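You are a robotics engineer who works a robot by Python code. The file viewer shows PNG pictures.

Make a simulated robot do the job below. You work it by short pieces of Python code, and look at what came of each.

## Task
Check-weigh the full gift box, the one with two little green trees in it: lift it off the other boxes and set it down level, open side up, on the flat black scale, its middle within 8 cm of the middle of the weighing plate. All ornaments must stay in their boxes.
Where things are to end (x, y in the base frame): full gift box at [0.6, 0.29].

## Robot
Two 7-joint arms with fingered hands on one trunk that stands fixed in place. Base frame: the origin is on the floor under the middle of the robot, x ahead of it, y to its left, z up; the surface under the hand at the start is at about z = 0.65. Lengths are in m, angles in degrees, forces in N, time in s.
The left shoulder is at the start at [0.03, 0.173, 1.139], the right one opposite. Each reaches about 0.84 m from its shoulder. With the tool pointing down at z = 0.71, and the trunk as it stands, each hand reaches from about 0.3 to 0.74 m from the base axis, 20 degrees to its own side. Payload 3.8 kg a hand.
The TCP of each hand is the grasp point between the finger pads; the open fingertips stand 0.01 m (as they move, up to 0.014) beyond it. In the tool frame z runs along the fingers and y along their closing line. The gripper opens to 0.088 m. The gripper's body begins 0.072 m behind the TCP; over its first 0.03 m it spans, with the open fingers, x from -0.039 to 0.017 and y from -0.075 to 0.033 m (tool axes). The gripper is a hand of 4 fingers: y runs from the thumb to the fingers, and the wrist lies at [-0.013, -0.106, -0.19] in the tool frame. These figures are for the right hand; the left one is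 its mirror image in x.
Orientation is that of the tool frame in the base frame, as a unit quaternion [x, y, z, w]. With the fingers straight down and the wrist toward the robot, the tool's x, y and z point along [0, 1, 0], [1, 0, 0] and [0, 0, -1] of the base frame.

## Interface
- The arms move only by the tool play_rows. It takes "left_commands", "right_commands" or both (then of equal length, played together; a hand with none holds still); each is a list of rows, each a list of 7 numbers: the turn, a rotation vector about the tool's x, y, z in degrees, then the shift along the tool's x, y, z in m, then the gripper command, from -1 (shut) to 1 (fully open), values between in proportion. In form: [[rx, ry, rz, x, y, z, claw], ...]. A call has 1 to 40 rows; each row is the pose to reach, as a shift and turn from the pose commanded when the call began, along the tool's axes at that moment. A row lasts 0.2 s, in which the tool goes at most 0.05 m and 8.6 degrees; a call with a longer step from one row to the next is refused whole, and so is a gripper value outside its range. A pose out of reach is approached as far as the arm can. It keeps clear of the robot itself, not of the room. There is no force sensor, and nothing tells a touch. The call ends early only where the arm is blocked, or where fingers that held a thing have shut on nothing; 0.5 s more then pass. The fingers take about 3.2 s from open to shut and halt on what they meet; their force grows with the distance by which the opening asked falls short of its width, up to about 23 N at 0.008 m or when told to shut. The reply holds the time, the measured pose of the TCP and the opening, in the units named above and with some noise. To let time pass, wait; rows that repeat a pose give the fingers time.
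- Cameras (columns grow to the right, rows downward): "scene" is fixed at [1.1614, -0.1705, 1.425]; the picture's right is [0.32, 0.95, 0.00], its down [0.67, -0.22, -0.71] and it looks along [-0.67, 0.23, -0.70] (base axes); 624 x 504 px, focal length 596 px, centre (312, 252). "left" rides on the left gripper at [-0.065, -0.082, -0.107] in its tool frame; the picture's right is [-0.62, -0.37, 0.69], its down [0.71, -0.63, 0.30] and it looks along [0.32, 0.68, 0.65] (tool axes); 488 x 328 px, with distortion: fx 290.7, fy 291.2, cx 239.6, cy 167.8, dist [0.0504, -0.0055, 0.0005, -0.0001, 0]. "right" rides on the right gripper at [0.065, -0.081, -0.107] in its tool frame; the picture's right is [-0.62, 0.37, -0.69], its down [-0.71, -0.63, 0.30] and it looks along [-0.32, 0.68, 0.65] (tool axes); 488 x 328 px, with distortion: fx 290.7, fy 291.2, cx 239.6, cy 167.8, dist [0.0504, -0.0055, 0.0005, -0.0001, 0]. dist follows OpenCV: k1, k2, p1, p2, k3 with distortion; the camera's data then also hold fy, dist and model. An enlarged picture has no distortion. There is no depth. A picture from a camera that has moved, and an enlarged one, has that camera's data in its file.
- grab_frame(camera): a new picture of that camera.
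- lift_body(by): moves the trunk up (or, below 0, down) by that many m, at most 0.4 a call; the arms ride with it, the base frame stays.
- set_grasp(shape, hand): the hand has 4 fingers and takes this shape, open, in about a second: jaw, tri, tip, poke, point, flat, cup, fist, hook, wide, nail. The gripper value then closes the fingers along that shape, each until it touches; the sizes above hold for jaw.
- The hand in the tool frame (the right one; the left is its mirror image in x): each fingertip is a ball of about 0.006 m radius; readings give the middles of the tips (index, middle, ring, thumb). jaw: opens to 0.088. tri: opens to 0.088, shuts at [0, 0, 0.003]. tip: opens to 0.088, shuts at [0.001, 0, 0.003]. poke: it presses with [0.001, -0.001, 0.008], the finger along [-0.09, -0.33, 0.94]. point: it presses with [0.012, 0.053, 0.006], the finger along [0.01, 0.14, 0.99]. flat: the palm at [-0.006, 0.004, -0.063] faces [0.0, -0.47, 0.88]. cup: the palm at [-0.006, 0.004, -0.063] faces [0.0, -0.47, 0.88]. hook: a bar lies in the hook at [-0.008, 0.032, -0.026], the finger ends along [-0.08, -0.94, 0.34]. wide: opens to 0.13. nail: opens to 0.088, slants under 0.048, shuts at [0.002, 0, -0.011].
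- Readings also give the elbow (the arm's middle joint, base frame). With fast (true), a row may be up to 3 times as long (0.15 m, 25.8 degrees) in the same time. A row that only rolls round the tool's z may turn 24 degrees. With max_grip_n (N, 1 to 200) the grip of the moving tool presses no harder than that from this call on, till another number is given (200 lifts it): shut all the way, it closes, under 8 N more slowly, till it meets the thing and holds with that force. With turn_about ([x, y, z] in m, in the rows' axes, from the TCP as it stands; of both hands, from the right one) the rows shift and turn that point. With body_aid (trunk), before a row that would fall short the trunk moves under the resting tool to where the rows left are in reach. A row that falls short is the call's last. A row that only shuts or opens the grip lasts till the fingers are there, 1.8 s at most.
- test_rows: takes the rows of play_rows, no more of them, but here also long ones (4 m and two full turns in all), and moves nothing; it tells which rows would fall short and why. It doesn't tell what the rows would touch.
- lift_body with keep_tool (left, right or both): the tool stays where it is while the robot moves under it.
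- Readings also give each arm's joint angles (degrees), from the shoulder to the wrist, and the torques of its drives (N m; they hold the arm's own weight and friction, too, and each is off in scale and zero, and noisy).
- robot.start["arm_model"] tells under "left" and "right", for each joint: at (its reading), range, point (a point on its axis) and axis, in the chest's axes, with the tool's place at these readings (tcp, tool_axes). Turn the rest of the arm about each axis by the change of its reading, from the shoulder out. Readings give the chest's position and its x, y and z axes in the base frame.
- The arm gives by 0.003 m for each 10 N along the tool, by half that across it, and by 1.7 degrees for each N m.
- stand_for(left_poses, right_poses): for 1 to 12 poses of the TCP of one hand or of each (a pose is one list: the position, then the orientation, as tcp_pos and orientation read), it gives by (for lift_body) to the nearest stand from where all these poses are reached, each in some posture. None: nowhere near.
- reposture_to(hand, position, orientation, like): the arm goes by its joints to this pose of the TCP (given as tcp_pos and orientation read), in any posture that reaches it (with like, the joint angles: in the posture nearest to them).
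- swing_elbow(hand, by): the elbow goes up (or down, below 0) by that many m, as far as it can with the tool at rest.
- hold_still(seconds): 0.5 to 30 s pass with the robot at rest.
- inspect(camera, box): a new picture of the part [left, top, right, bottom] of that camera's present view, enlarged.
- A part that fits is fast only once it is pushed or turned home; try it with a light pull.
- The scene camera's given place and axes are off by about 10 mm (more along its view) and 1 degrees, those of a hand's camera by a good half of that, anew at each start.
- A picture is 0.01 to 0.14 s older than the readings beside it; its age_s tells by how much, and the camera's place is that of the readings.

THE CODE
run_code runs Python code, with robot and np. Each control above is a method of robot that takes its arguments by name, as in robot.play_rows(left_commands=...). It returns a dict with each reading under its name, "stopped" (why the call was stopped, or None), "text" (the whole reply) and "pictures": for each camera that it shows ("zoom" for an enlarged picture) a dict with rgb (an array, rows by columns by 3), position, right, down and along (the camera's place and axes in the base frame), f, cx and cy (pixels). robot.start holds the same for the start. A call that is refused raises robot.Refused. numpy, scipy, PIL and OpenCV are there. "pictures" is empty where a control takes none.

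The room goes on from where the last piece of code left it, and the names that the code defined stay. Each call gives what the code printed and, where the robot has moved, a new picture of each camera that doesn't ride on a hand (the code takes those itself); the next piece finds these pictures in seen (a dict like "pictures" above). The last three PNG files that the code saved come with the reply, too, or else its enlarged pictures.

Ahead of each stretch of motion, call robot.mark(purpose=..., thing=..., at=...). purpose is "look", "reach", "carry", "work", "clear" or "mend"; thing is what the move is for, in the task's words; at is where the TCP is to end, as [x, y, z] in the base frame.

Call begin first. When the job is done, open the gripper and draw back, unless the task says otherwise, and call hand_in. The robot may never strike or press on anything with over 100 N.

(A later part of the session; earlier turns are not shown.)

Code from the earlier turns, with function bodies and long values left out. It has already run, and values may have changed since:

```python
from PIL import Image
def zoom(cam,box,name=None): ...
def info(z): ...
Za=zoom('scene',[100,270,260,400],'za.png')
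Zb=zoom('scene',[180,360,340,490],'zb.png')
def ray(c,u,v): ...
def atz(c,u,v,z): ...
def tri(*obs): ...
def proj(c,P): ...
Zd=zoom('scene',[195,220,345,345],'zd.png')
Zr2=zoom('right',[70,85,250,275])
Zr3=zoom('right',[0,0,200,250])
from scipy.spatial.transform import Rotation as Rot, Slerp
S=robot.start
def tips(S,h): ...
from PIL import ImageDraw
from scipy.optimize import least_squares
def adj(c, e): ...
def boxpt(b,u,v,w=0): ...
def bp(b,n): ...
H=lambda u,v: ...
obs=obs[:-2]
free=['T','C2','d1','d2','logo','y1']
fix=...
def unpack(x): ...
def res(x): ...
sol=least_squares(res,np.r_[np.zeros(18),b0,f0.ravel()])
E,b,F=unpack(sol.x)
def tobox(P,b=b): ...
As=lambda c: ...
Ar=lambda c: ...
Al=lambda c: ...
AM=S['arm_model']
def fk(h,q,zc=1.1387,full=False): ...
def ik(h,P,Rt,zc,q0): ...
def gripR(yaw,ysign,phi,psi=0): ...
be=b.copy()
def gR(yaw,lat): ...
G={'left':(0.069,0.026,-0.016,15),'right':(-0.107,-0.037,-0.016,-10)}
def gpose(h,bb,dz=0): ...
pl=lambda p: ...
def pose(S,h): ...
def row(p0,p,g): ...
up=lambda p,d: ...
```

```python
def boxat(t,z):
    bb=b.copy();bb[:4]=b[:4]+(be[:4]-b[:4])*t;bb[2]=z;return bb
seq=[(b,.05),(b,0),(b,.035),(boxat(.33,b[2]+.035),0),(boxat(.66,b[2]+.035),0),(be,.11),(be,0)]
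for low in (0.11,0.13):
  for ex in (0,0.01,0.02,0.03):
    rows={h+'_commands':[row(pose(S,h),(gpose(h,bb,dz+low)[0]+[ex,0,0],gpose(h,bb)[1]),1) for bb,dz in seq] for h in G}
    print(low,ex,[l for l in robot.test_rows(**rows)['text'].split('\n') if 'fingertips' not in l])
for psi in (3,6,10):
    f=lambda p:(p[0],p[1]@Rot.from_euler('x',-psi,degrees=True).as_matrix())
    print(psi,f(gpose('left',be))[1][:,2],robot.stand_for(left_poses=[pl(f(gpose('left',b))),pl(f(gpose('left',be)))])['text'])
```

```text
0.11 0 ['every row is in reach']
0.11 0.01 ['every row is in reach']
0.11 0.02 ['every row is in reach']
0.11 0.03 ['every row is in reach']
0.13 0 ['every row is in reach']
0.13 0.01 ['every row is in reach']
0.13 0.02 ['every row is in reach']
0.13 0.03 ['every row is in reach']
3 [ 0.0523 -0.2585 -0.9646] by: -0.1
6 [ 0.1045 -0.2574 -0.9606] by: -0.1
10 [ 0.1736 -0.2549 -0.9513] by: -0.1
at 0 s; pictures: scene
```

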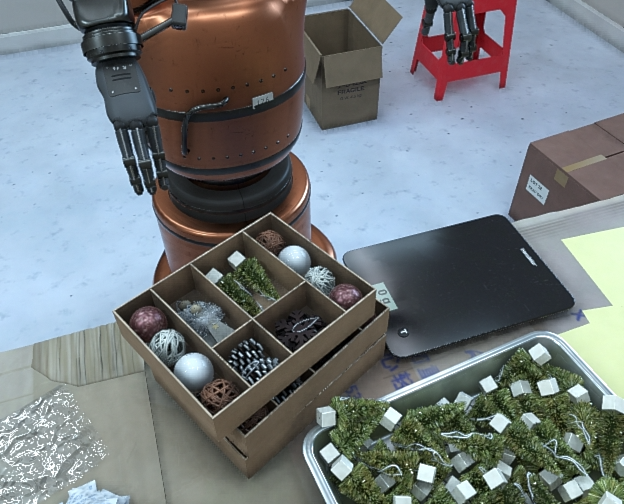

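```python
G={'left':(0.069,0.026,-0.016,15,3),'right':(-0.107,-0.037,-0.016,-10,0)}
def gpose(h,bb,dz=0):
    u,v,w,lat,psi=G[h];return boxpt(bb,u,v,w+dz),gR(bb[3],lat)@Rot.from_euler('x',-psi,degrees=True).as_matrix()
back=lambda p,d:(p[0]-p[1][:,2]*d,p[1])
def slerp(R0,R1,t): return R0@Rot.from_rotvec(Rot.from_matrix(R0.T@R1).as_rotvec()*t).as_matrix()
def bez(P,t):
    P=[np.array(p,float) for p in P]
    while len(P)>1: P=[P[i]*(1-t)+P[i+1]*t for i in range(len(P)-1)]
    return P[0]
ss=lambda t:t*t*(3-2*t)
robot.mark(purpose='reach',thing='full gift box',at=[float(a) for a in gpose('left',b)[0]])
r=robot.lift_body(by=-0.11);print(r['text'])
rows={};N=17
for h in G:
    p0=pose(r,h);p1=back(gpose(h,b),0.044)
    ctrl=[p0[0],p0[0]*.4+p1[0]*.6+[0,0,.03],back(p1,.05)[0],p1[0]] if h=='left' else [p0[0],back(p1,.02)[0],p1[0]]
    rows[h+'_commands']=[row(p0,(bez(ctrl,ss(i/N)),slerp(p0[1],p1[1],ss(i/N))),1 if h=='left' else 1-1.32*min(1,i/(N-3))) for i in range(1,N+1)]
t=robot.test_rows(**rows)['text'];print(t)
if 'every row is in reach' in t:
    r=robot.play_rows(**rows);print(r['text'])
    L1=robot.grab_frame(camera='left')['pictures']['left'];R1=robot.grab_frame(camera='right')['pictures']['right']
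    def show(c,k,name,bb=None,sc=2):
        im=Image.fromarray(c['rgb']);im=im.resize((im.width*sc,im.height*sc),Image.LANCZOS);d=ImageDraw.Draw(im)
        if bb is not None:
            ca=adj(c,E[k])
            for n in ['A','B','C','D','n1','n2','n3','f1','f2','f3','t1','t2','t3']:
                P=bp(bb,n)
                if (P-ca['position'])@ca['along']>0.02:
                    q=proj(ca,P)*sc;d.ellipse([q[0]-3,q[1]-3,q[0]+3,q[1]+3],outline=(255,0,0));d.text((q[0]+5,q[1]),n,fill=(255,0,0))
        im.save(name)
    show(L1,'l','l1.png',b);show(R1,'r','r1.png',b)
    Z2=zoom('scene',[140,190,380,385]);show(Z2,'s','z2.png',b)
```

```text
time_s: 1.9
left_tcp_pos: [0.4015, 0.2946, 0.8789]
left_orientation: [0.707, 0.707, 0.0, 0.0]
left_opening: 0.0875
left_shape: jaw
left_fingertips: [[-0.0045, 0.0489, 0.0022], [0.0089, 0.0498, 0.003], [0.023, 0.0502, 0.0], [-0.0001, -0.0501, 0.0003]]
left_joint angles: [21.6, 9.9, -1.2, 136.0, 7.7, -7.4, -37.4]
left_joint torques: [-2.0, -6.84, 2.86, -3.33, -0.19, -0.33, 0.13]
left_elbow: [0.1127, 0.3125, 1.3076]
right_tcp_pos: [0.5578, -0.1678, 0.8862]
right_orientation: [0.707, 0.707, 0.0, -0.001]
right_opening: 0.0877
right_shape: jaw
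right_fingertips: [[0.0054, 0.0485, 0.0021], [-0.0088, 0.0495, 0.003], [-0.0218, 0.0495, -0.0001], [0.0004, -0.0495, 0.0008]]
right_joint angles: [-27.4, 37.2, -34.3, 107.4, 9.1, 3.2, -10.0]
right_joint torques: [-4.09, -11.05, 1.06, -3.31, 0.15, -0.52, 0.1]
right_elbow: [0.2352, -0.1771, 1.281]
trunk travel left (down, up): [-0.036, 0.554]
chest position: [0.0004, 0.0004, 1.0274]
chest axes: [[1.0, 0.0, -0.0003], [0.0, 1.0, -0.0001], [0.0003, 0.0001, 1.0]]
every row is in reach
left fingertips at the last pose, as now bent (base frame): [[0.745, -0.017, 0.846], [0.74, -0.004, 0.842], [0.734, 0.009, 0.841], [0.654, -0.055, 0.841]]
right fingertips at the last pose, as now bent (base frame): [[0.619, -0.156, 0.843], [0.626, -0.168, 0.84], [0.632, -0.181, 0.84], [0.532, -0.202, 0.843]]
time_s: 5.6
left_tcp_pos: [0.6988, -0.0336, 0.8452]
left_orientation: [0.529, 0.838, -0.05, 0.126]
left_opening: 0.0875
left_shape: jaw
left_fingertips: [[-0.0045, 0.0489, 0.0022], [0.0089, 0.0498, 0.003], [0.023, 0.0502, 0.0], [-0.0001, -0.0501, 0.0003]]
left_joint angles: [-46.5, 90.2, -73.9, 59.3, 59.4, 30.6, 25.5]
left_joint torques: [-5.69, -14.52, -6.12, -3.21, 0.01, -0.41, -0.01]
left_elbow: [0.2743, -0.0284, 1.0893]
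right_tcp_pos: [0.5776, -0.1817, 0.8451]
right_orientation: [0.535, 0.84, 0.047, -0.073]
right_opening: 0.0293
right_shape: jaw
right_fingertips: [[0.0043, 0.0205, 0.0036], [-0.009, 0.0209, 0.0026], [-0.0225, 0.0223, -0.0005], [-0.0001, -0.0224, 0.0031]]
right_joint angles: [21.4, 42.8, 15.6, 92.9, 1.2, 17.8, -40.4]
right_joint torques: [-5.18, -15.42, 2.82, -2.67, 0.26, -0.19, 0.07]
right_elbow: [0.2591, -0.3216, 1.2006]
left joints allow a turn about the tool's z of: [10.0, -30.0]
right joints allow a turn about the tool's z of: [60.0, -80.0]
trunk travel left (down, up): [-0.036, 0.554]
chest position: [0.0005, 0.0003, 1.0273]
chest axes: [[1.0, 0.0, -0.0004], [0.0, 1.0, 0.0], [0.0004, 0.0, 1.0]]
at 6 s; pictures: scene, l1.png, r1.png, z2.png
```

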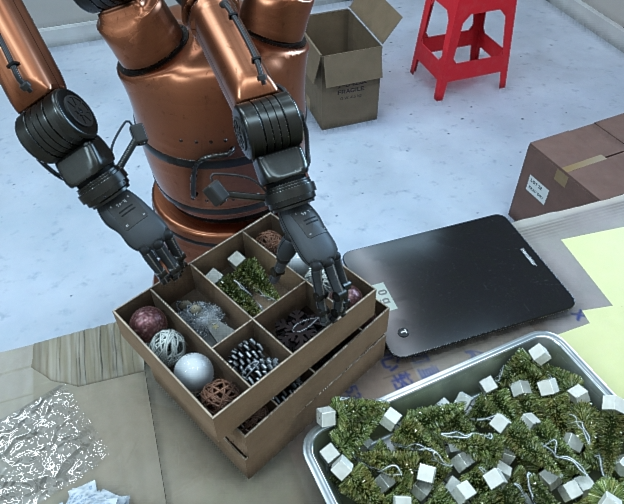

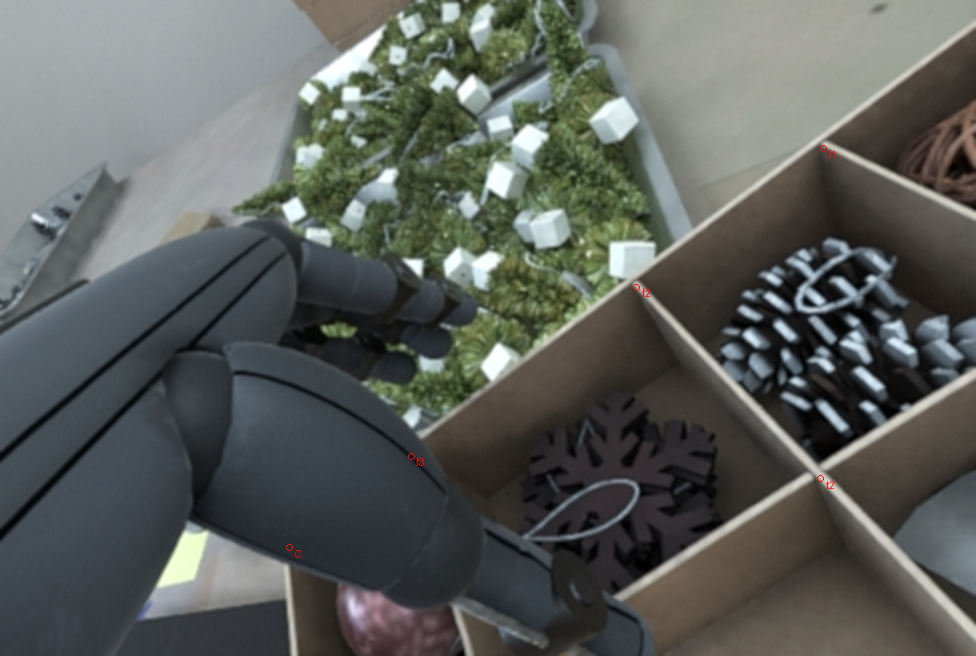

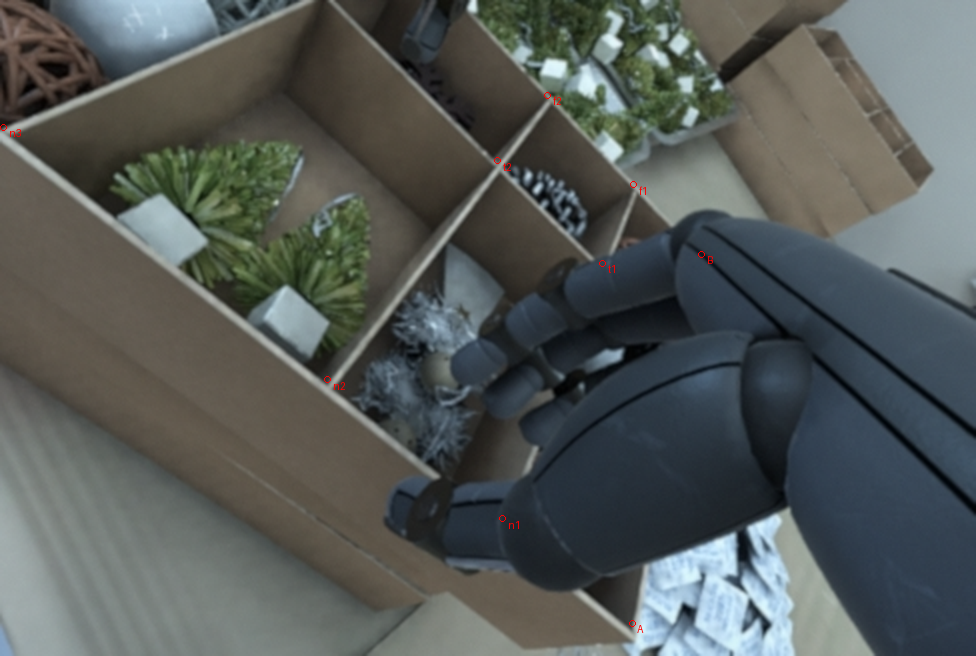

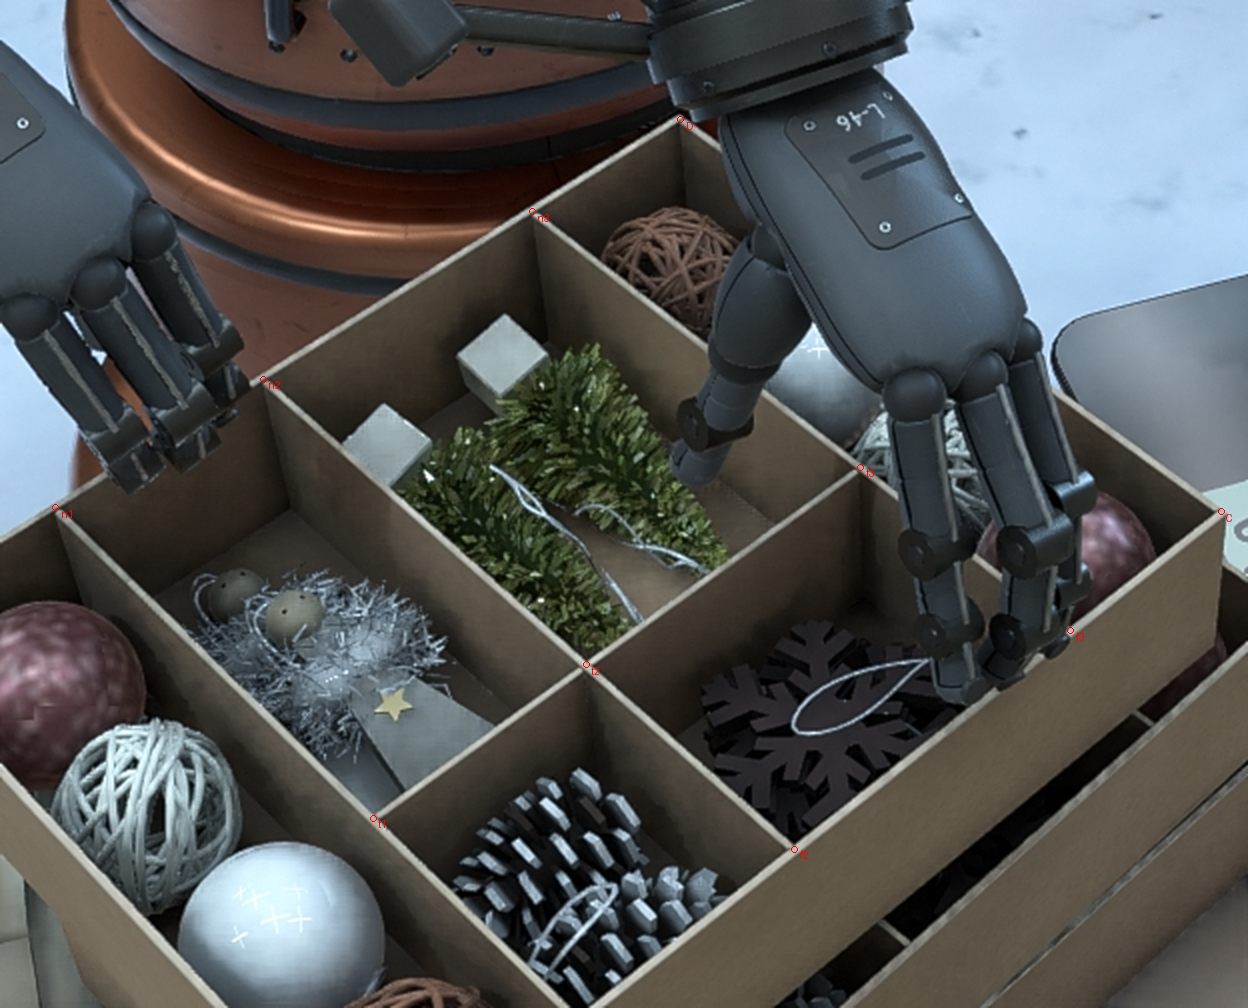

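```python
S1=r
obs+=[('l',L1,H(825,143),'f1'),('l',L1,H(636,283),'f2'),('l',L1,H(817,471),'t2'),
      ('r',R1,H(3,133),'n3'),('r',R1,H(327,387),'n2'),('r',R1,H(499,165),'t2'),('r',R1,H(551,98),'f2'),('r',R1,H(636,190),'f1'),('r',R1,H(636,636),'A')]
tl1=tips(S1,'left')
fix+=[('s',Z2,H(693,462),tl1[3]),('s',Z2,H(958,680),tl1[0])]
b_old=b.copy()
sol=least_squares(res,sol.x);E,b,F=unpack(sol.x);print(sol.cost);print(b_old);print(b);print(dict(zip(free,F)))
be=b.copy();be[:4]=[0.6,0.298,F[2,2]+b[10],0]
for h in G:
    print(h,'want',back(gpose(h,b_old),.044)[0],'is',S1[h+'_tcp_pos'])
    p=gpose(h,b)
    for d in (0.022,0):
        print(np.array([tobox(back(p,d)[0]+p[1]@t,b) for t in np.array(S1[h+'_fingertips'])]))
seq=[(b,0),(b,.035),(boxat(.33,b[2]+.035),0),(boxat(.66,b[2]+.035),0),(be,.11),(be,0)]
rows={h+'_commands':[row(pose(S1,h),gpose(h,bb,dz),1) for bb,dz in seq] for h in G}
print(robot.test_rows(**rows)['text'])
```

```text
26.408646583794535
[ 0.6549 -0.0946  0.8169  0.4398  0.1071  0.1369 -0.0804 -0.014   0.0803
  0.0301  0.0549]
[ 0.6567 -0.096   0.8167  0.4407  0.107   0.1375 -0.0806 -0.0136  0.0805
  0.0302  0.0549]
{'T': array([0.678 , 0.1397, 0.6704]), 'C2': array([0.6914, 0.1011, 0.7617]), 'd1': array([0.6303, 0.1516, 0.6671]), 'd2': array([0.5708, 0.1515, 0.6672]), 'logo': array([0.5993, 0.4169, 0.6671]), 'y1': array([0.5679, 0.512 , 0.6504])}
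left want [ 0.6994 -0.0323  0.8434] is [0.6988, -0.0336, 0.8452]
[[0.1168 0.0274 0.0067]
 [0.1177 0.0402 0.0025]
 [0.118  0.0546 0.0018]
 [0.0178 0.0308 0.0024]]
[[ 0.1179  0.0217 -0.0145]
 [ 0.1189  0.0345 -0.0187]
 [ 0.1191  0.0489 -0.0194]
 [ 0.019   0.0251 -0.0188]]
right want [ 0.5771 -0.1805  0.8443] is [0.5776, -0.1817, 0.8451]
[[-0.0865 -0.036   0.0029]
 [-0.0861 -0.0492  0.0015]
 [-0.0847 -0.0631  0.0023]
 [-0.1294 -0.0404  0.0026]]
[[-0.0865 -0.0321 -0.0188]
 [-0.0861 -0.0454 -0.0201]
 [-0.0847 -0.0592 -0.0194]
 [-0.1294 -0.0366 -0.0191]]
every row is in reach
left fingertips at the last pose, as now bent (base frame): [[0.717, 0.32, 0.709], [0.718, 0.334, 0.705], [0.717, 0.348, 0.704], [0.618, 0.324, 0.704]]
right fingertips at the last pose, as now bent (base frame): [[0.512, 0.267, 0.702], [0.512, 0.253, 0.7], [0.513, 0.238, 0.701], [0.469, 0.261, 0.702]]
at 6 s; pictures: scene
```

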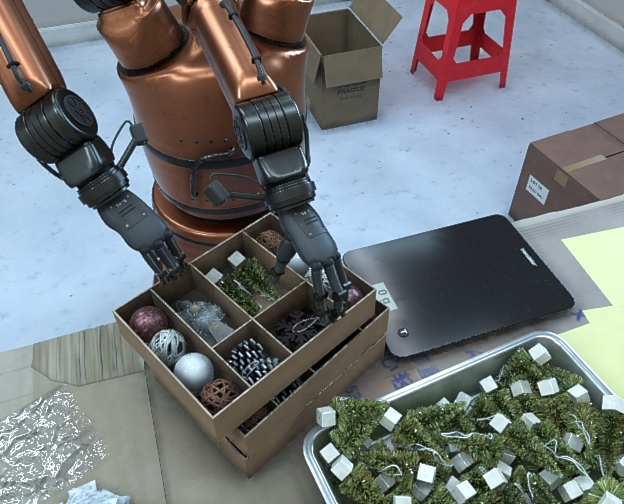

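```python
robot.mark(purpose='reach',thing='full gift box',at=[float(a) for a in gpose('left',b)[0]])
uhat=np.array([np.cos(b[3]),np.sin(b[3]),0])
rows={}
for h in G:
    p0=pose(S1,h);p=gpose(h,b);rr=[]
    for d,du in ((0.038,.0012),(0.027,.0012),(0.015,.001),(0.005,.0004),(0,0)):
        q=back(p,d);rr.append(row(p0,(q[0]+uhat*du*(h=='left'),q[1]),1 if h=='left' else -0.32-0.3*(0.044-d)/0.044))
    rows[h+'_commands']=rr
r=robot.play_rows(**rows);print(r['text']);S2=r
for h in G: print(h,gpose(h,b)[0],np.array([tobox(t,b) for t in tips(r,h)]))
L2=robot.grab_frame(camera='left')['pictures']['left'];R2=robot.grab_frame(camera='right')['pictures']['right']
show(L2,'l','l1.png',b);show(R2,'r','r1.png',b)
Z3=zoom('scene',[140,190,380,385]);show(Z3,'s','z2.png',b)
```

```text
time_s: 7.0
left_tcp_pos: [0.7079, -0.0422, 0.8027]
left_orientation: [0.528, 0.839, -0.045, 0.123]
left_opening: 0.0862
left_shape: jaw
left_fingertips: [[-0.0044, 0.0509, 0.0021], [0.0089, 0.0498, 0.003], [0.023, 0.0502, 0.0], [-0.0001, -0.053, 0.0008]]
left_joint angles: [-42.9, 96.3, -75.2, 51.9, 57.8, 30.2, 32.4]
left_joint torques: [-4.78, -12.49, -3.9, -2.74, 0.05, 0.02, 0.01]
left_elbow: [0.2886, -0.021, 1.0556]
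right_tcp_pos: [0.5746, -0.1758, 0.7991]
right_orientation: [0.532, 0.842, 0.046, -0.074]
right_opening: 0.0181
right_shape: jaw
right_fingertips: [[0.0048, 0.0128, 0.0024], [-0.009, 0.0161, 0.003], [-0.0227, 0.015, 0.0002], [0.0004, -0.0101, 0.001]]
right_joint angles: [23.3, 48.4, 16.5, 92.7, 0.3, 13.2, -42.7]
right_joint torques: [-5.33, -16.15, 3.53, -2.54, 0.26, -0.2, 0.07]
right_elbow: [0.2757, -0.3276, 1.1729]
left joints allow a turn about the tool's z of: [10.0, -20.0]
right joints allow a turn about the tool's z of: [60.0, -80.0]
trunk travel left (down, up): [-0.036, 0.554]
chest position: [-0.0, 0.0003, 1.0273]
chest axes: [[1.0, 0.0, 0.0001], [0.0, 1.0, 0.0], [-0.0001, 0.0, 1.0]]
left [ 0.708  -0.0431  0.8007] [[ 0.1202  0.0228 -0.0122]
 [ 0.1192  0.0354 -0.0165]
 [ 0.1194  0.0498 -0.0171]
 [ 0.0164  0.0258 -0.0176]]
right [ 0.5757 -0.1751  0.8007] [[-0.0955 -0.0319 -0.0192]
 [-0.0922 -0.0454 -0.0222]
 [-0.0932 -0.0594 -0.0218]
 [-0.1184 -0.0366 -0.0185]]
at 8 s; pictures: scene, l1.png, r1.png, z2.png
```

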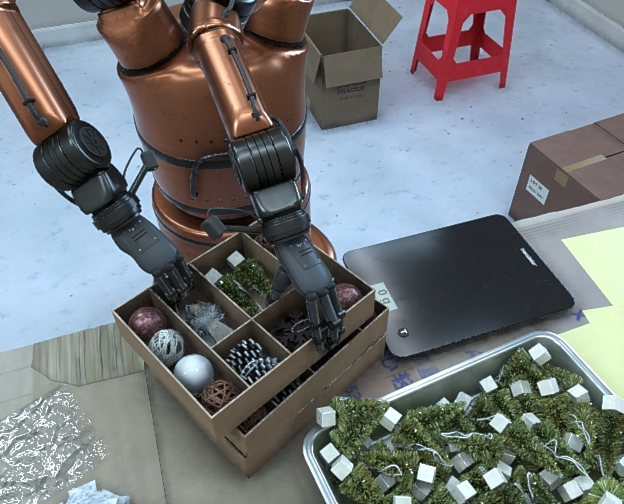

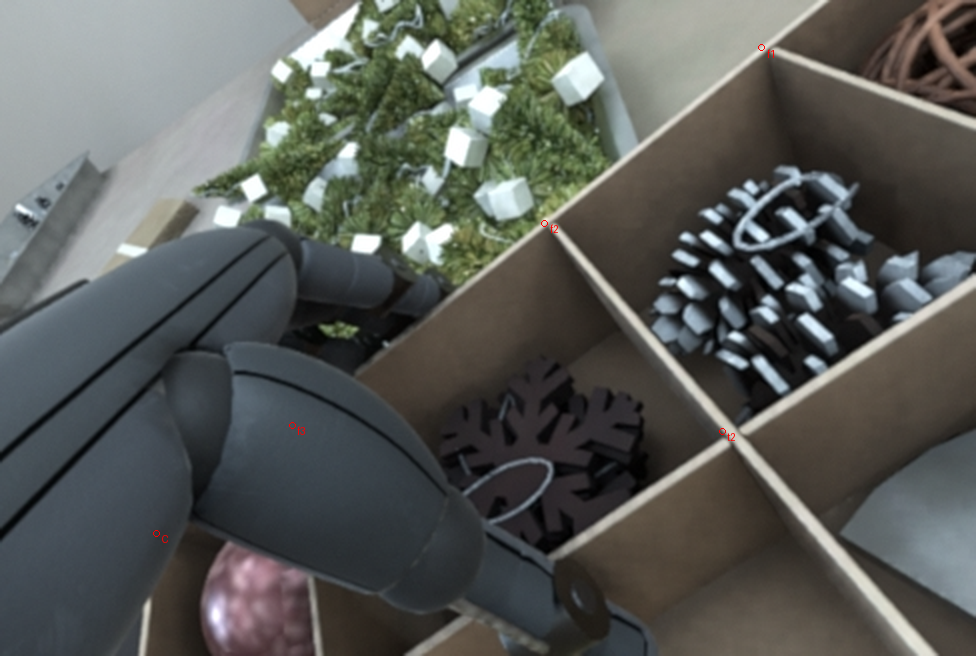

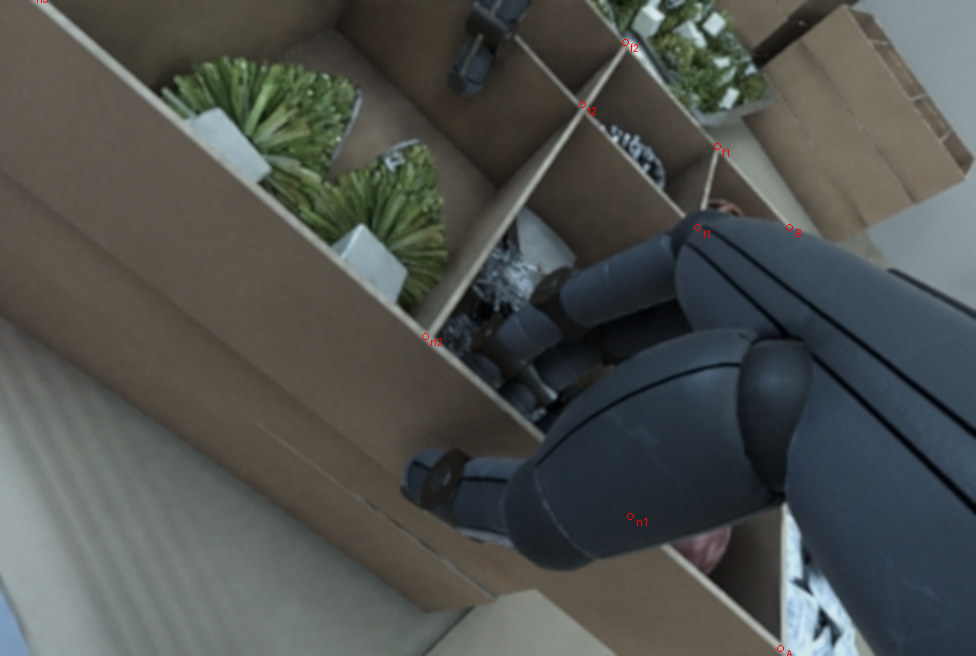

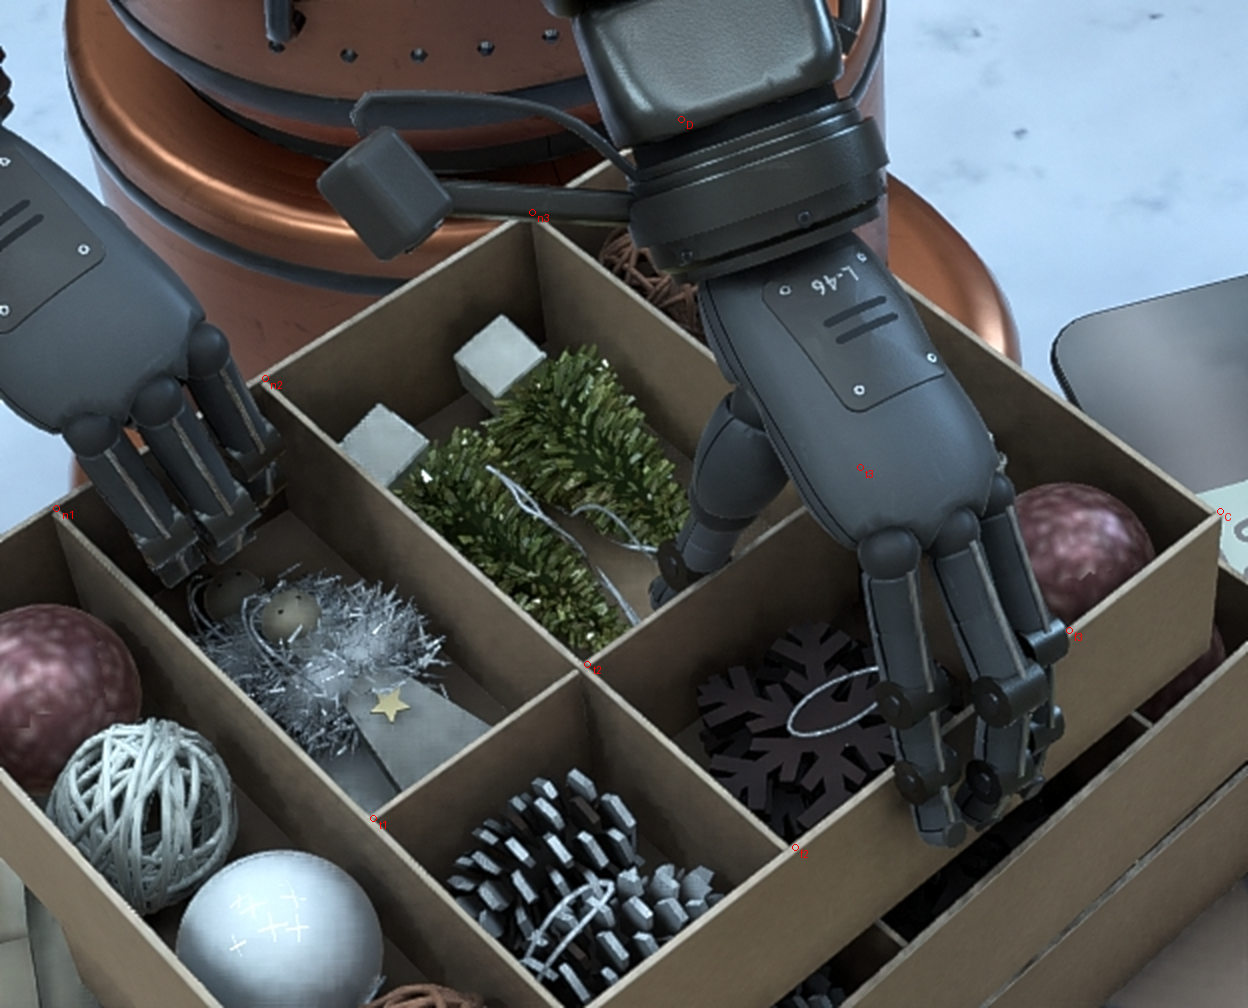

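```python
Z4=zoom('scene',[255,270,359,354]);show(Z4,'s','z4.png')
Zr4=zoom('right',[190,0,310,80]);show(Zr4,'r','zr4.png')
Zl4=zoom('left',[200,230,350,328]);show(Zl4,'l','zl4.png')
```

```text
at 10 s; pictures: z4.png, zr4.png, zl4.png
```

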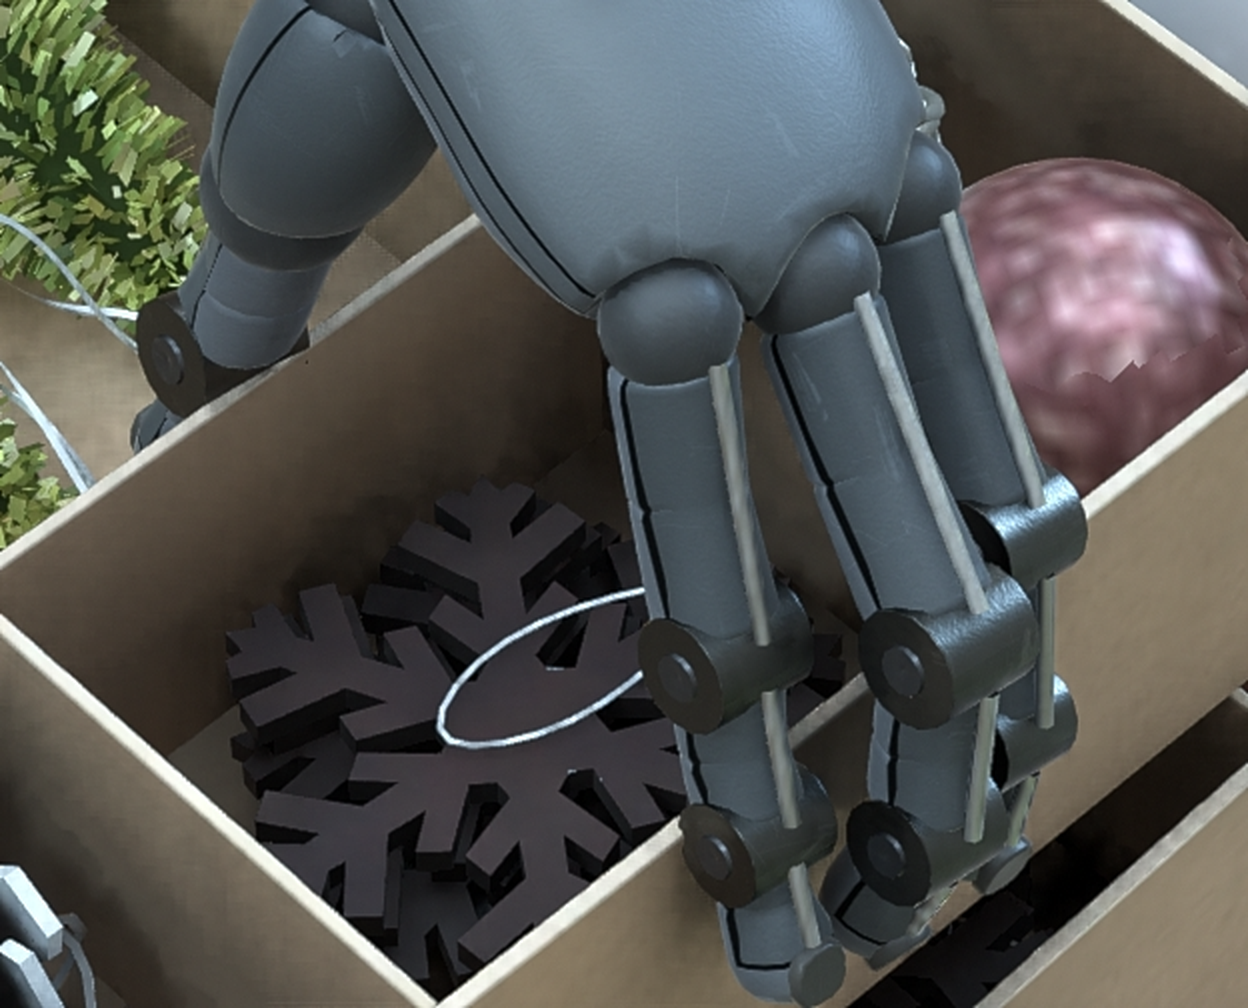

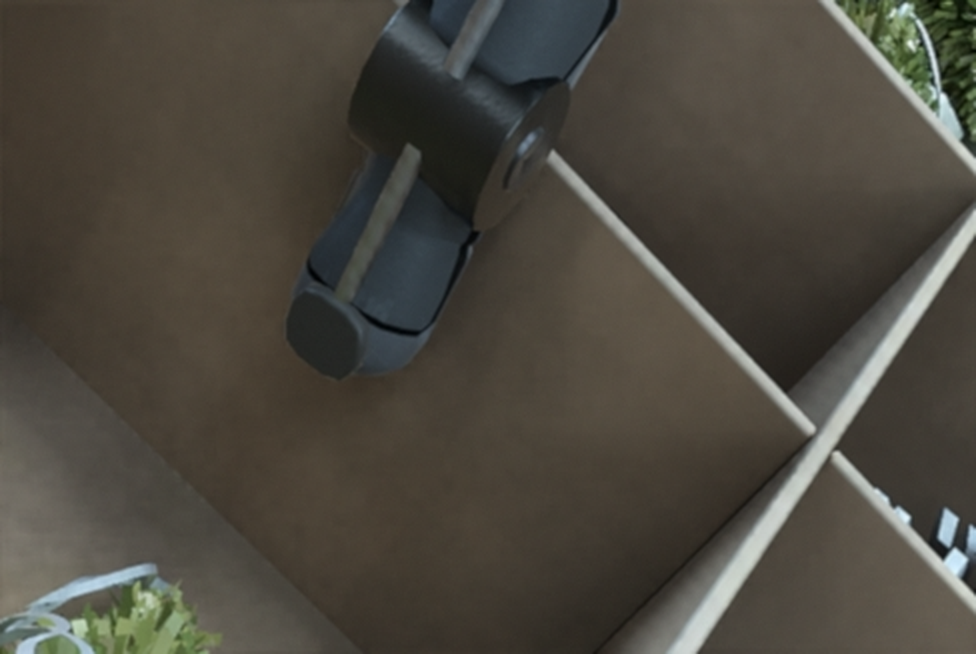

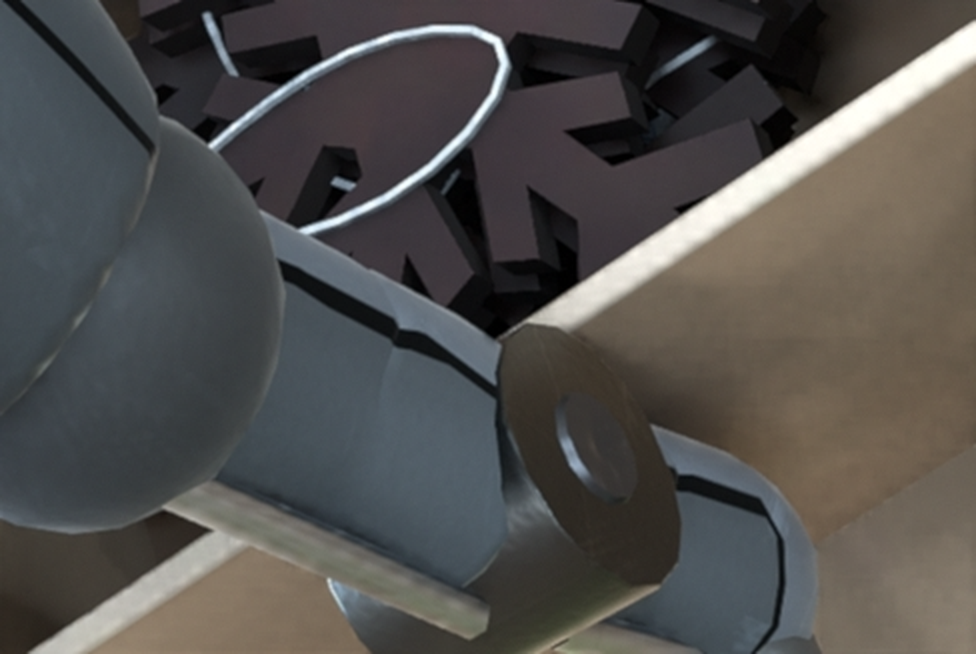

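```python
robot.mark(purpose='reach',thing='full gift box',at=[float(a) for a in gpose('left',b)[0]])
r=robot.play_rows(left_commands=[[0,0,0,0,0,0,-1]],right_commands=[[0,0,0,0,0,0,-1]],max_grip_n=20);print(r['text']);S3=r
for h in G: print(h,gpose(h,b)[0],np.array([tobox(t,b) for t in tips(r,h)]))
Z4=zoom('scene',[255,270,359,354]);show(Z4,'s','z4.png',b)
R3=robot.grab_frame(camera='right')['pictures']['right'];show(R3,'r','r1.png',b)
Zr4=zoom('right',[190,0,310,80]);show(Zr4,'r','zr4.png')
```

```text
time_s: 11.4
left_tcp_pos: [0.7072, -0.0429, 0.8025]
left_orientation: [0.53, 0.838, -0.043, 0.125]
left_opening: 0.0765
left_shape: jaw
left_fingertips: [[-0.0046, 0.0487, 0.0018], [0.0091, 0.0441, 0.0032], [0.0226, 0.044, 0.0], [0.0005, -0.0452, 0.0025]]
left_joint angles: [-43.1, 96.3, -75.1, 52.2, 57.9, 29.8, 32.1]
left_joint torques: [-4.09, -13.24, -4.06, -1.85, 0.0, 0.0, 0.04]
left_elbow: [0.2881, -0.0226, 1.0518]
right_tcp_pos: [0.5748, -0.176, 0.7994]
right_orientation: [0.532, 0.842, 0.047, -0.073]
right_opening: 0.0002
right_shape: jaw
right_fingertips: [[0.0067, 0.0036, 0.0037], [-0.0095, 0.0034, 0.0017], [-0.023, 0.0034, -0.0007], [-0.0001, -0.0063, 0.0019]]
right_joint angles: [23.3, 48.4, 16.6, 92.7, 0.2, 13.3, -42.8]
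right_joint torques: [-4.94, -15.63, 3.3, -2.51, 0.29, -0.11, 0.12]
right_elbow: [0.2747, -0.3249, 1.1706]
left joints allow a turn about the tool's z of: [10.0, -20.0]
right joints allow a turn about the tool's z of: [60.0, -80.0]
trunk travel left (down, up): [-0.036, 0.554]
chest position: [-0.0001, 0.0002, 1.0273]
chest axes: [[1.0, 0.0, 0.0002], [0.0, 1.0, 0.0001], [-0.0002, -0.0001, 1.0]]
left [ 0.708  -0.0431  0.8007] [[ 0.117   0.0221 -0.0118]
 [ 0.1126  0.0349 -0.017 ]
 [ 0.1124  0.0488 -0.0173]
 [ 0.0234  0.0259 -0.0195]]
right [ 0.5757 -0.1751  0.8007] [[-0.1046 -0.0301 -0.0198]
 [-0.1047 -0.0464 -0.0206]
 [-0.1047 -0.0602 -0.0206]
 [-0.1145 -0.0372 -0.0192]]
at 11 s; pictures: scene, z4.png, r1.png, zr4.png
```

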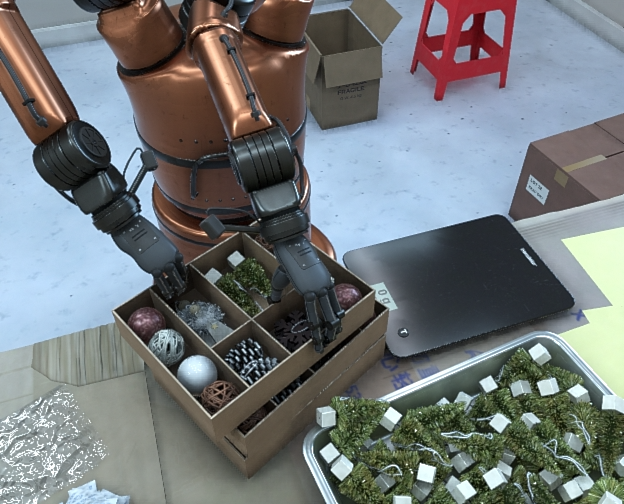

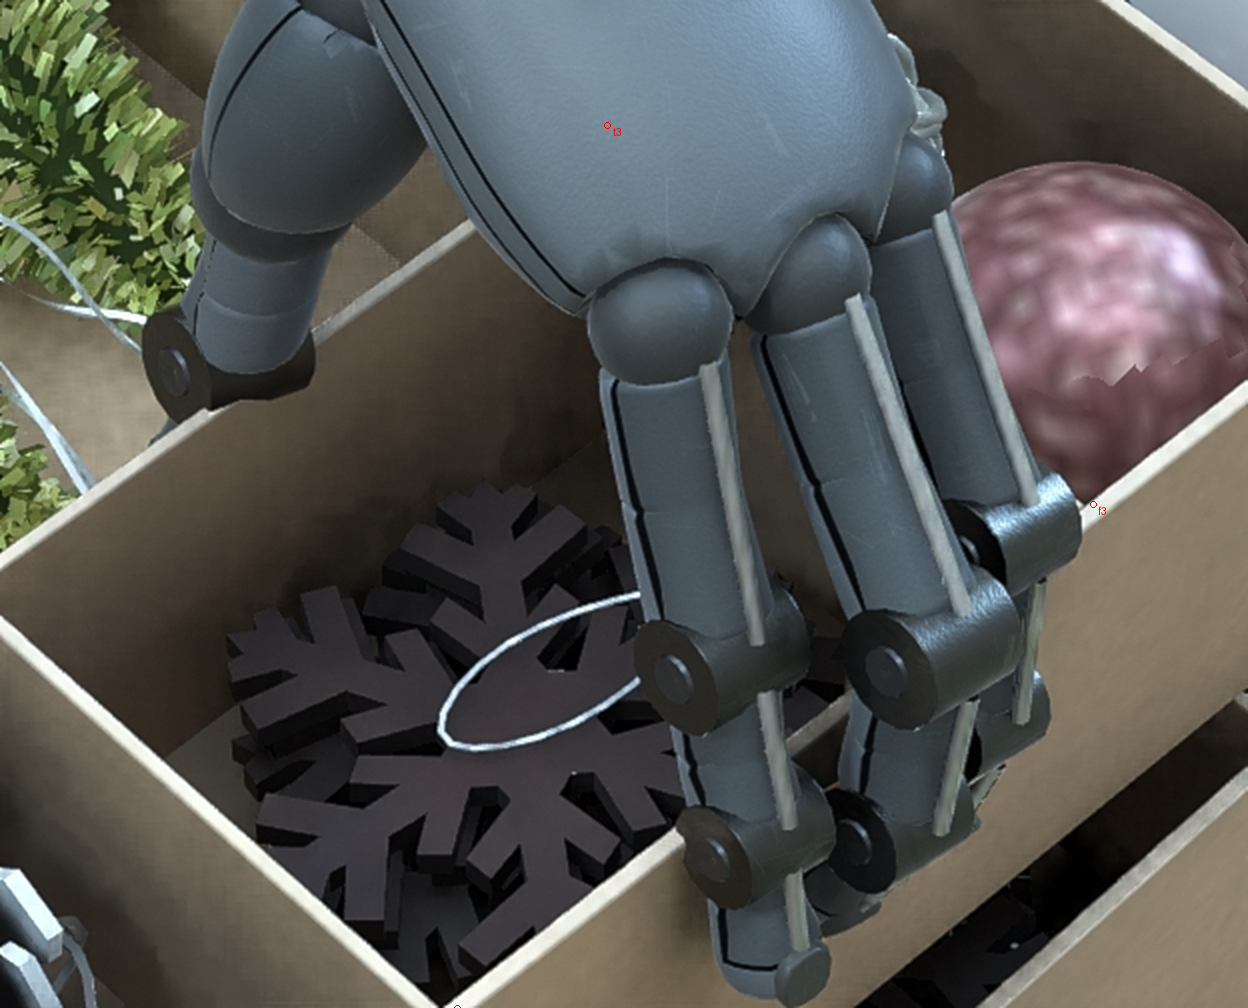

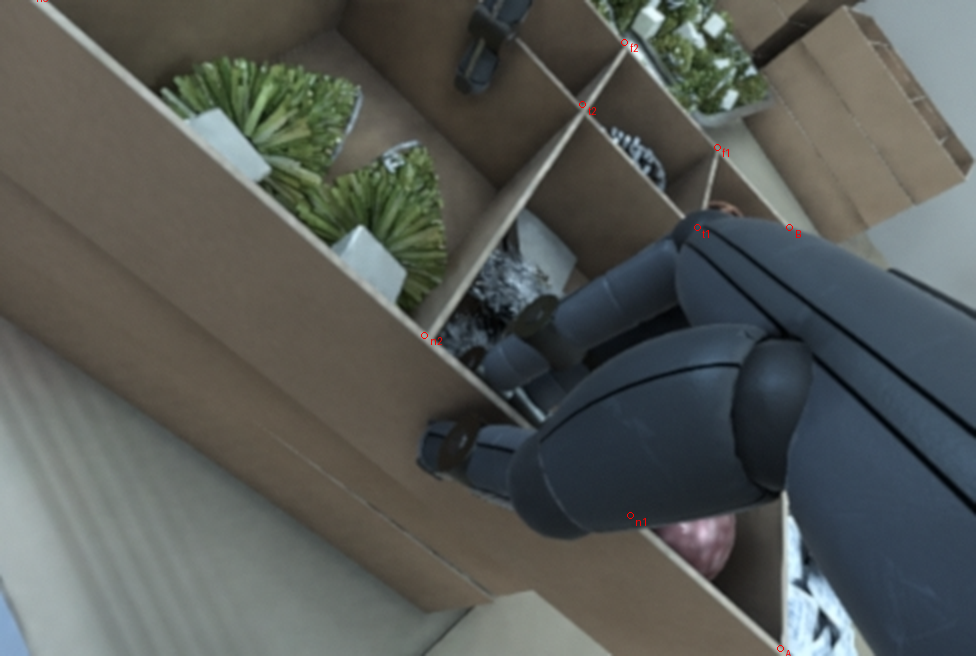

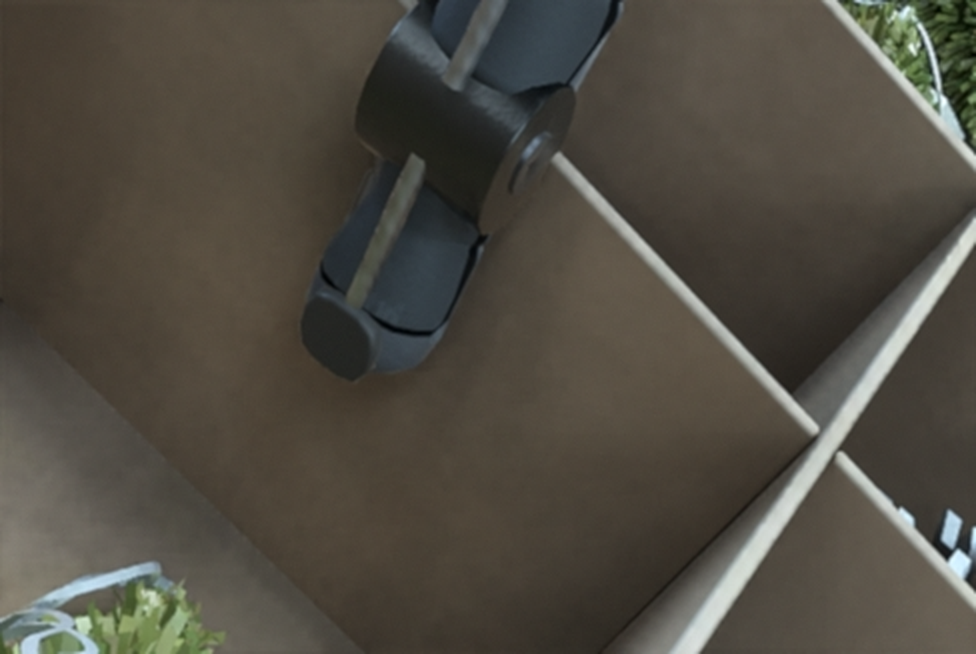

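```python
c0=b[:3].copy()
def moved(p,c_from,c_to,dyaw):
    Rz=Rot.from_euler('z',dyaw).as_matrix();return c_to+Rz@(p[0]-c_from),Rz@p[1]
def carry_path(cs,ce,dyaw,N=22):
    out=[]
    for i in range(1,N+1):
        t=ss(i/N)
        c=bez([cs,cs+(ce-cs)*[.4,.4,0]+[0,0,.012],[ce[0],ce[1],cs[2]+.012],[ce[0],ce[1],cs[2]],ce],t)
        f=(c[1]-cs[1])/(ce[1]-cs[1]);out.append((c,dyaw*f))
    return out
lift=[(c0+[0,0,d],0) for d in (0.003,0.009,0.018,0.026,0.03)]
path=lift+carry_path(c0+[0,0,.03],be[:3],-b[3])
rows={h+'_commands':[row(pose(S3,h),moved(pose(S3,h),c0,c,y),-1) for c,y in path] for h in G}
t=robot.test_rows(**rows)['text'];print(t)
for c,y in path[4:]:
    bb=b.copy();bb[:3]=c;bb[3]+=y;print(c,round(np.degrees(bb[3]),1),'Ab',bp(bb,'Ab'),'Bb',bp(bb,'Bb'))
if 'every row is in reach' in t:
    robot.mark(purpose='carry',thing='full gift box',at=[float(a) for a in gpose('left',be)[0]])
    r=robot.play_rows(**{k:v[:5] for k,v in rows.items()});print(r['text']);S4=r
    bl=b.copy();bl[2]+=.03
    L4=robot.grab_frame(camera='left')['pictures']['left'];R4=robot.grab_frame(camera='right')['pictures']['right']
    show(L4,'l','l1.png',bl);show(R4,'r','r1.png',bl)
    Z5=zoom('scene',[90,180,420,480]);show(Z5,'s','z2.png',bl)
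```

```text
every row is in reach
left fingertips at the last pose, as now bent (base frame): [[0.715, 0.32, 0.706], [0.71, 0.333, 0.702], [0.71, 0.347, 0.701], [0.621, 0.323, 0.7]]
right fingertips at the last pose, as now bent (base frame): [[0.496, 0.268, 0.702], [0.496, 0.253, 0.701], [0.496, 0.239, 0.701], [0.486, 0.262, 0.703]]
[ 0.6567 -0.096   0.8467] 25.2 Ab [ 0.618  -0.2674  0.7919] Bb [ 0.8135 -0.1752  0.7919]
[ 0.6561 -0.0922  0.847 ] 25.0 Ab [ 0.6168 -0.2634  0.7921] Bb [ 0.8126 -0.172   0.7921]
[ 0.6545 -0.0811  0.8478] 24.3 Ab [ 0.613  -0.2518  0.7929] Bb [ 0.81   -0.1629  0.7929]
[ 0.6519 -0.063   0.849 ] 23.1 Ab [ 0.607  -0.2328  0.7941] Bb [ 0.8057 -0.1479  0.7941]
[ 0.6484 -0.0383  0.8503] 21.5 Ab [ 0.5988 -0.2068  0.7955] Bb [ 0.7997 -0.1274  0.7955]
[ 0.644  -0.0077  0.8518] 19.6 Ab [ 0.5886 -0.1743  0.7969] Bb [ 0.7922 -0.1019  0.7969]
[0.6389 0.0278 0.853 ] 17.3 Ab [ 0.577  -0.1366  0.7981] Bb [ 0.7832 -0.0723  0.7981]
[0.6333 0.0664 0.8537] 14.8 Ab [ 0.5644 -0.0951  0.7989] Bb [ 0.7732 -0.0397  0.7989]
[0.6276 0.1064 0.8538] 12.3 Ab [ 0.5514 -0.0519  0.799 ] Bb [ 0.7626 -0.0059  0.799 ]
[0.6219 0.1456 0.8529] 9.8 Ab [ 0.5389 -0.0091  0.798 ] Bb [0.7519 0.0275 0.798 ]
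[0.6167 0.1821 0.8505] 7.4 Ab [0.5274 0.0309 0.7957] Bb [0.7417 0.0588 0.7957]
[0.612  0.2143 0.8464] 5.4 Ab [0.5174 0.0663 0.7916] Bb [0.7325 0.0865 0.7916]
[0.6082 0.241  0.8403] 3.7 Ab [0.5092 0.0959 0.7854] Bb [0.7248 0.1097 0.7854]
[0.6052 0.2618 0.8318] 2.3 Ab [0.5029 0.119  0.7769] Bb [0.7188 0.1278 0.7769]
[0.603  0.2768 0.8209] 1.4 Ab [0.4983 0.1359 0.7661] Bb [0.7143 0.141  0.7661]
[0.6016 0.2869 0.8078] 0.7 Ab [0.4953 0.1471 0.753 ] Bb [0.7114 0.1497 0.753 ]
[0.6007 0.2929 0.7929] 0.3 Ab [0.4935 0.1538 0.738 ] Bb [0.7096 0.155  0.738 ]
[0.6003 0.296  0.7768] 0.1 Ab [0.4926 0.1573 0.7219] Bb [0.7086 0.1578 0.7219]
[0.6001 0.2974 0.7606] 0.0 Ab [0.4921 0.1589 0.7057] Bb [0.7082 0.159  0.7057]
[0.6    0.2979 0.7456] 0.0 Ab [0.492  0.1594 0.6907] Bb [0.7081 0.1594 0.6907]
[0.6    0.298  0.7332] 0.0 Ab [0.492  0.1595 0.6784] Bb [0.708  0.1595 0.6784]
[0.6    0.298  0.7249] 0.0 Ab [0.492  0.1595 0.6701] Bb [0.708  0.1595 0.6701]
[0.6    0.298  0.7219] 0.0 Ab [0.492  0.1595 0.6671] Bb [0.708  0.1595 0.6671]
time_s: 12.8
left_tcp_pos: [0.7084, -0.0423, 0.8305]
left_orientation: [0.528, 0.839, -0.048, 0.121]
left_opening: 0.0777
left_shape: jaw
left_fingertips: [[-0.0042, 0.0475, 0.0027], [0.0091, 0.0441, 0.0032], [0.0226, 0.044, 0.0], [0.0005, -0.0452, 0.0025]]
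left_joint angles: [-43.8, 94.5, -77.8, 51.9, 59.4, 33.8, 31.2]
left_joint torques: [-5.2, -15.43, -6.48, -3.29, -0.22, -0.46, 0.02]
left_elbow: [0.2841, -0.0241, 1.0656]
right_tcp_pos: [0.5751, -0.1755, 0.8285]
right_orientation: [0.532, 0.842, 0.046, -0.075]
right_opening: 0.0002
right_shape: jaw
right_fingertips: [[0.0056, 0.0023, 0.0043], [-0.0095, 0.0034, 0.0017], [-0.0228, 0.0039, 0.0011], [-0.0001, -0.0063, 0.0019]]
right_joint angles: [21.7, 44.7, 16.0, 93.2, 0.8, 16.0, -41.0]
right_joint torques: [-5.6, -16.22, 3.67, -2.98, 0.35, -0.25, 0.1]
right_elbow: [0.2647, -0.3213, 1.1941]
left joints allow a turn about the tool's z of: [10.0, -20.0]
right joints allow a turn about the tool's z of: [60.0, -80.0]
trunk travel left (down, up): [-0.036, 0.554]
chest position: [0.0005, 0.0002, 1.0276]
chest axes: [[1.0, 0.0, -0.0004], [0.0, 1.0, 0.0001], [0.0004, -0.0001, 1.0]]
at 13 s; pictures: scene, l1.png, r1.png, z2.png
```

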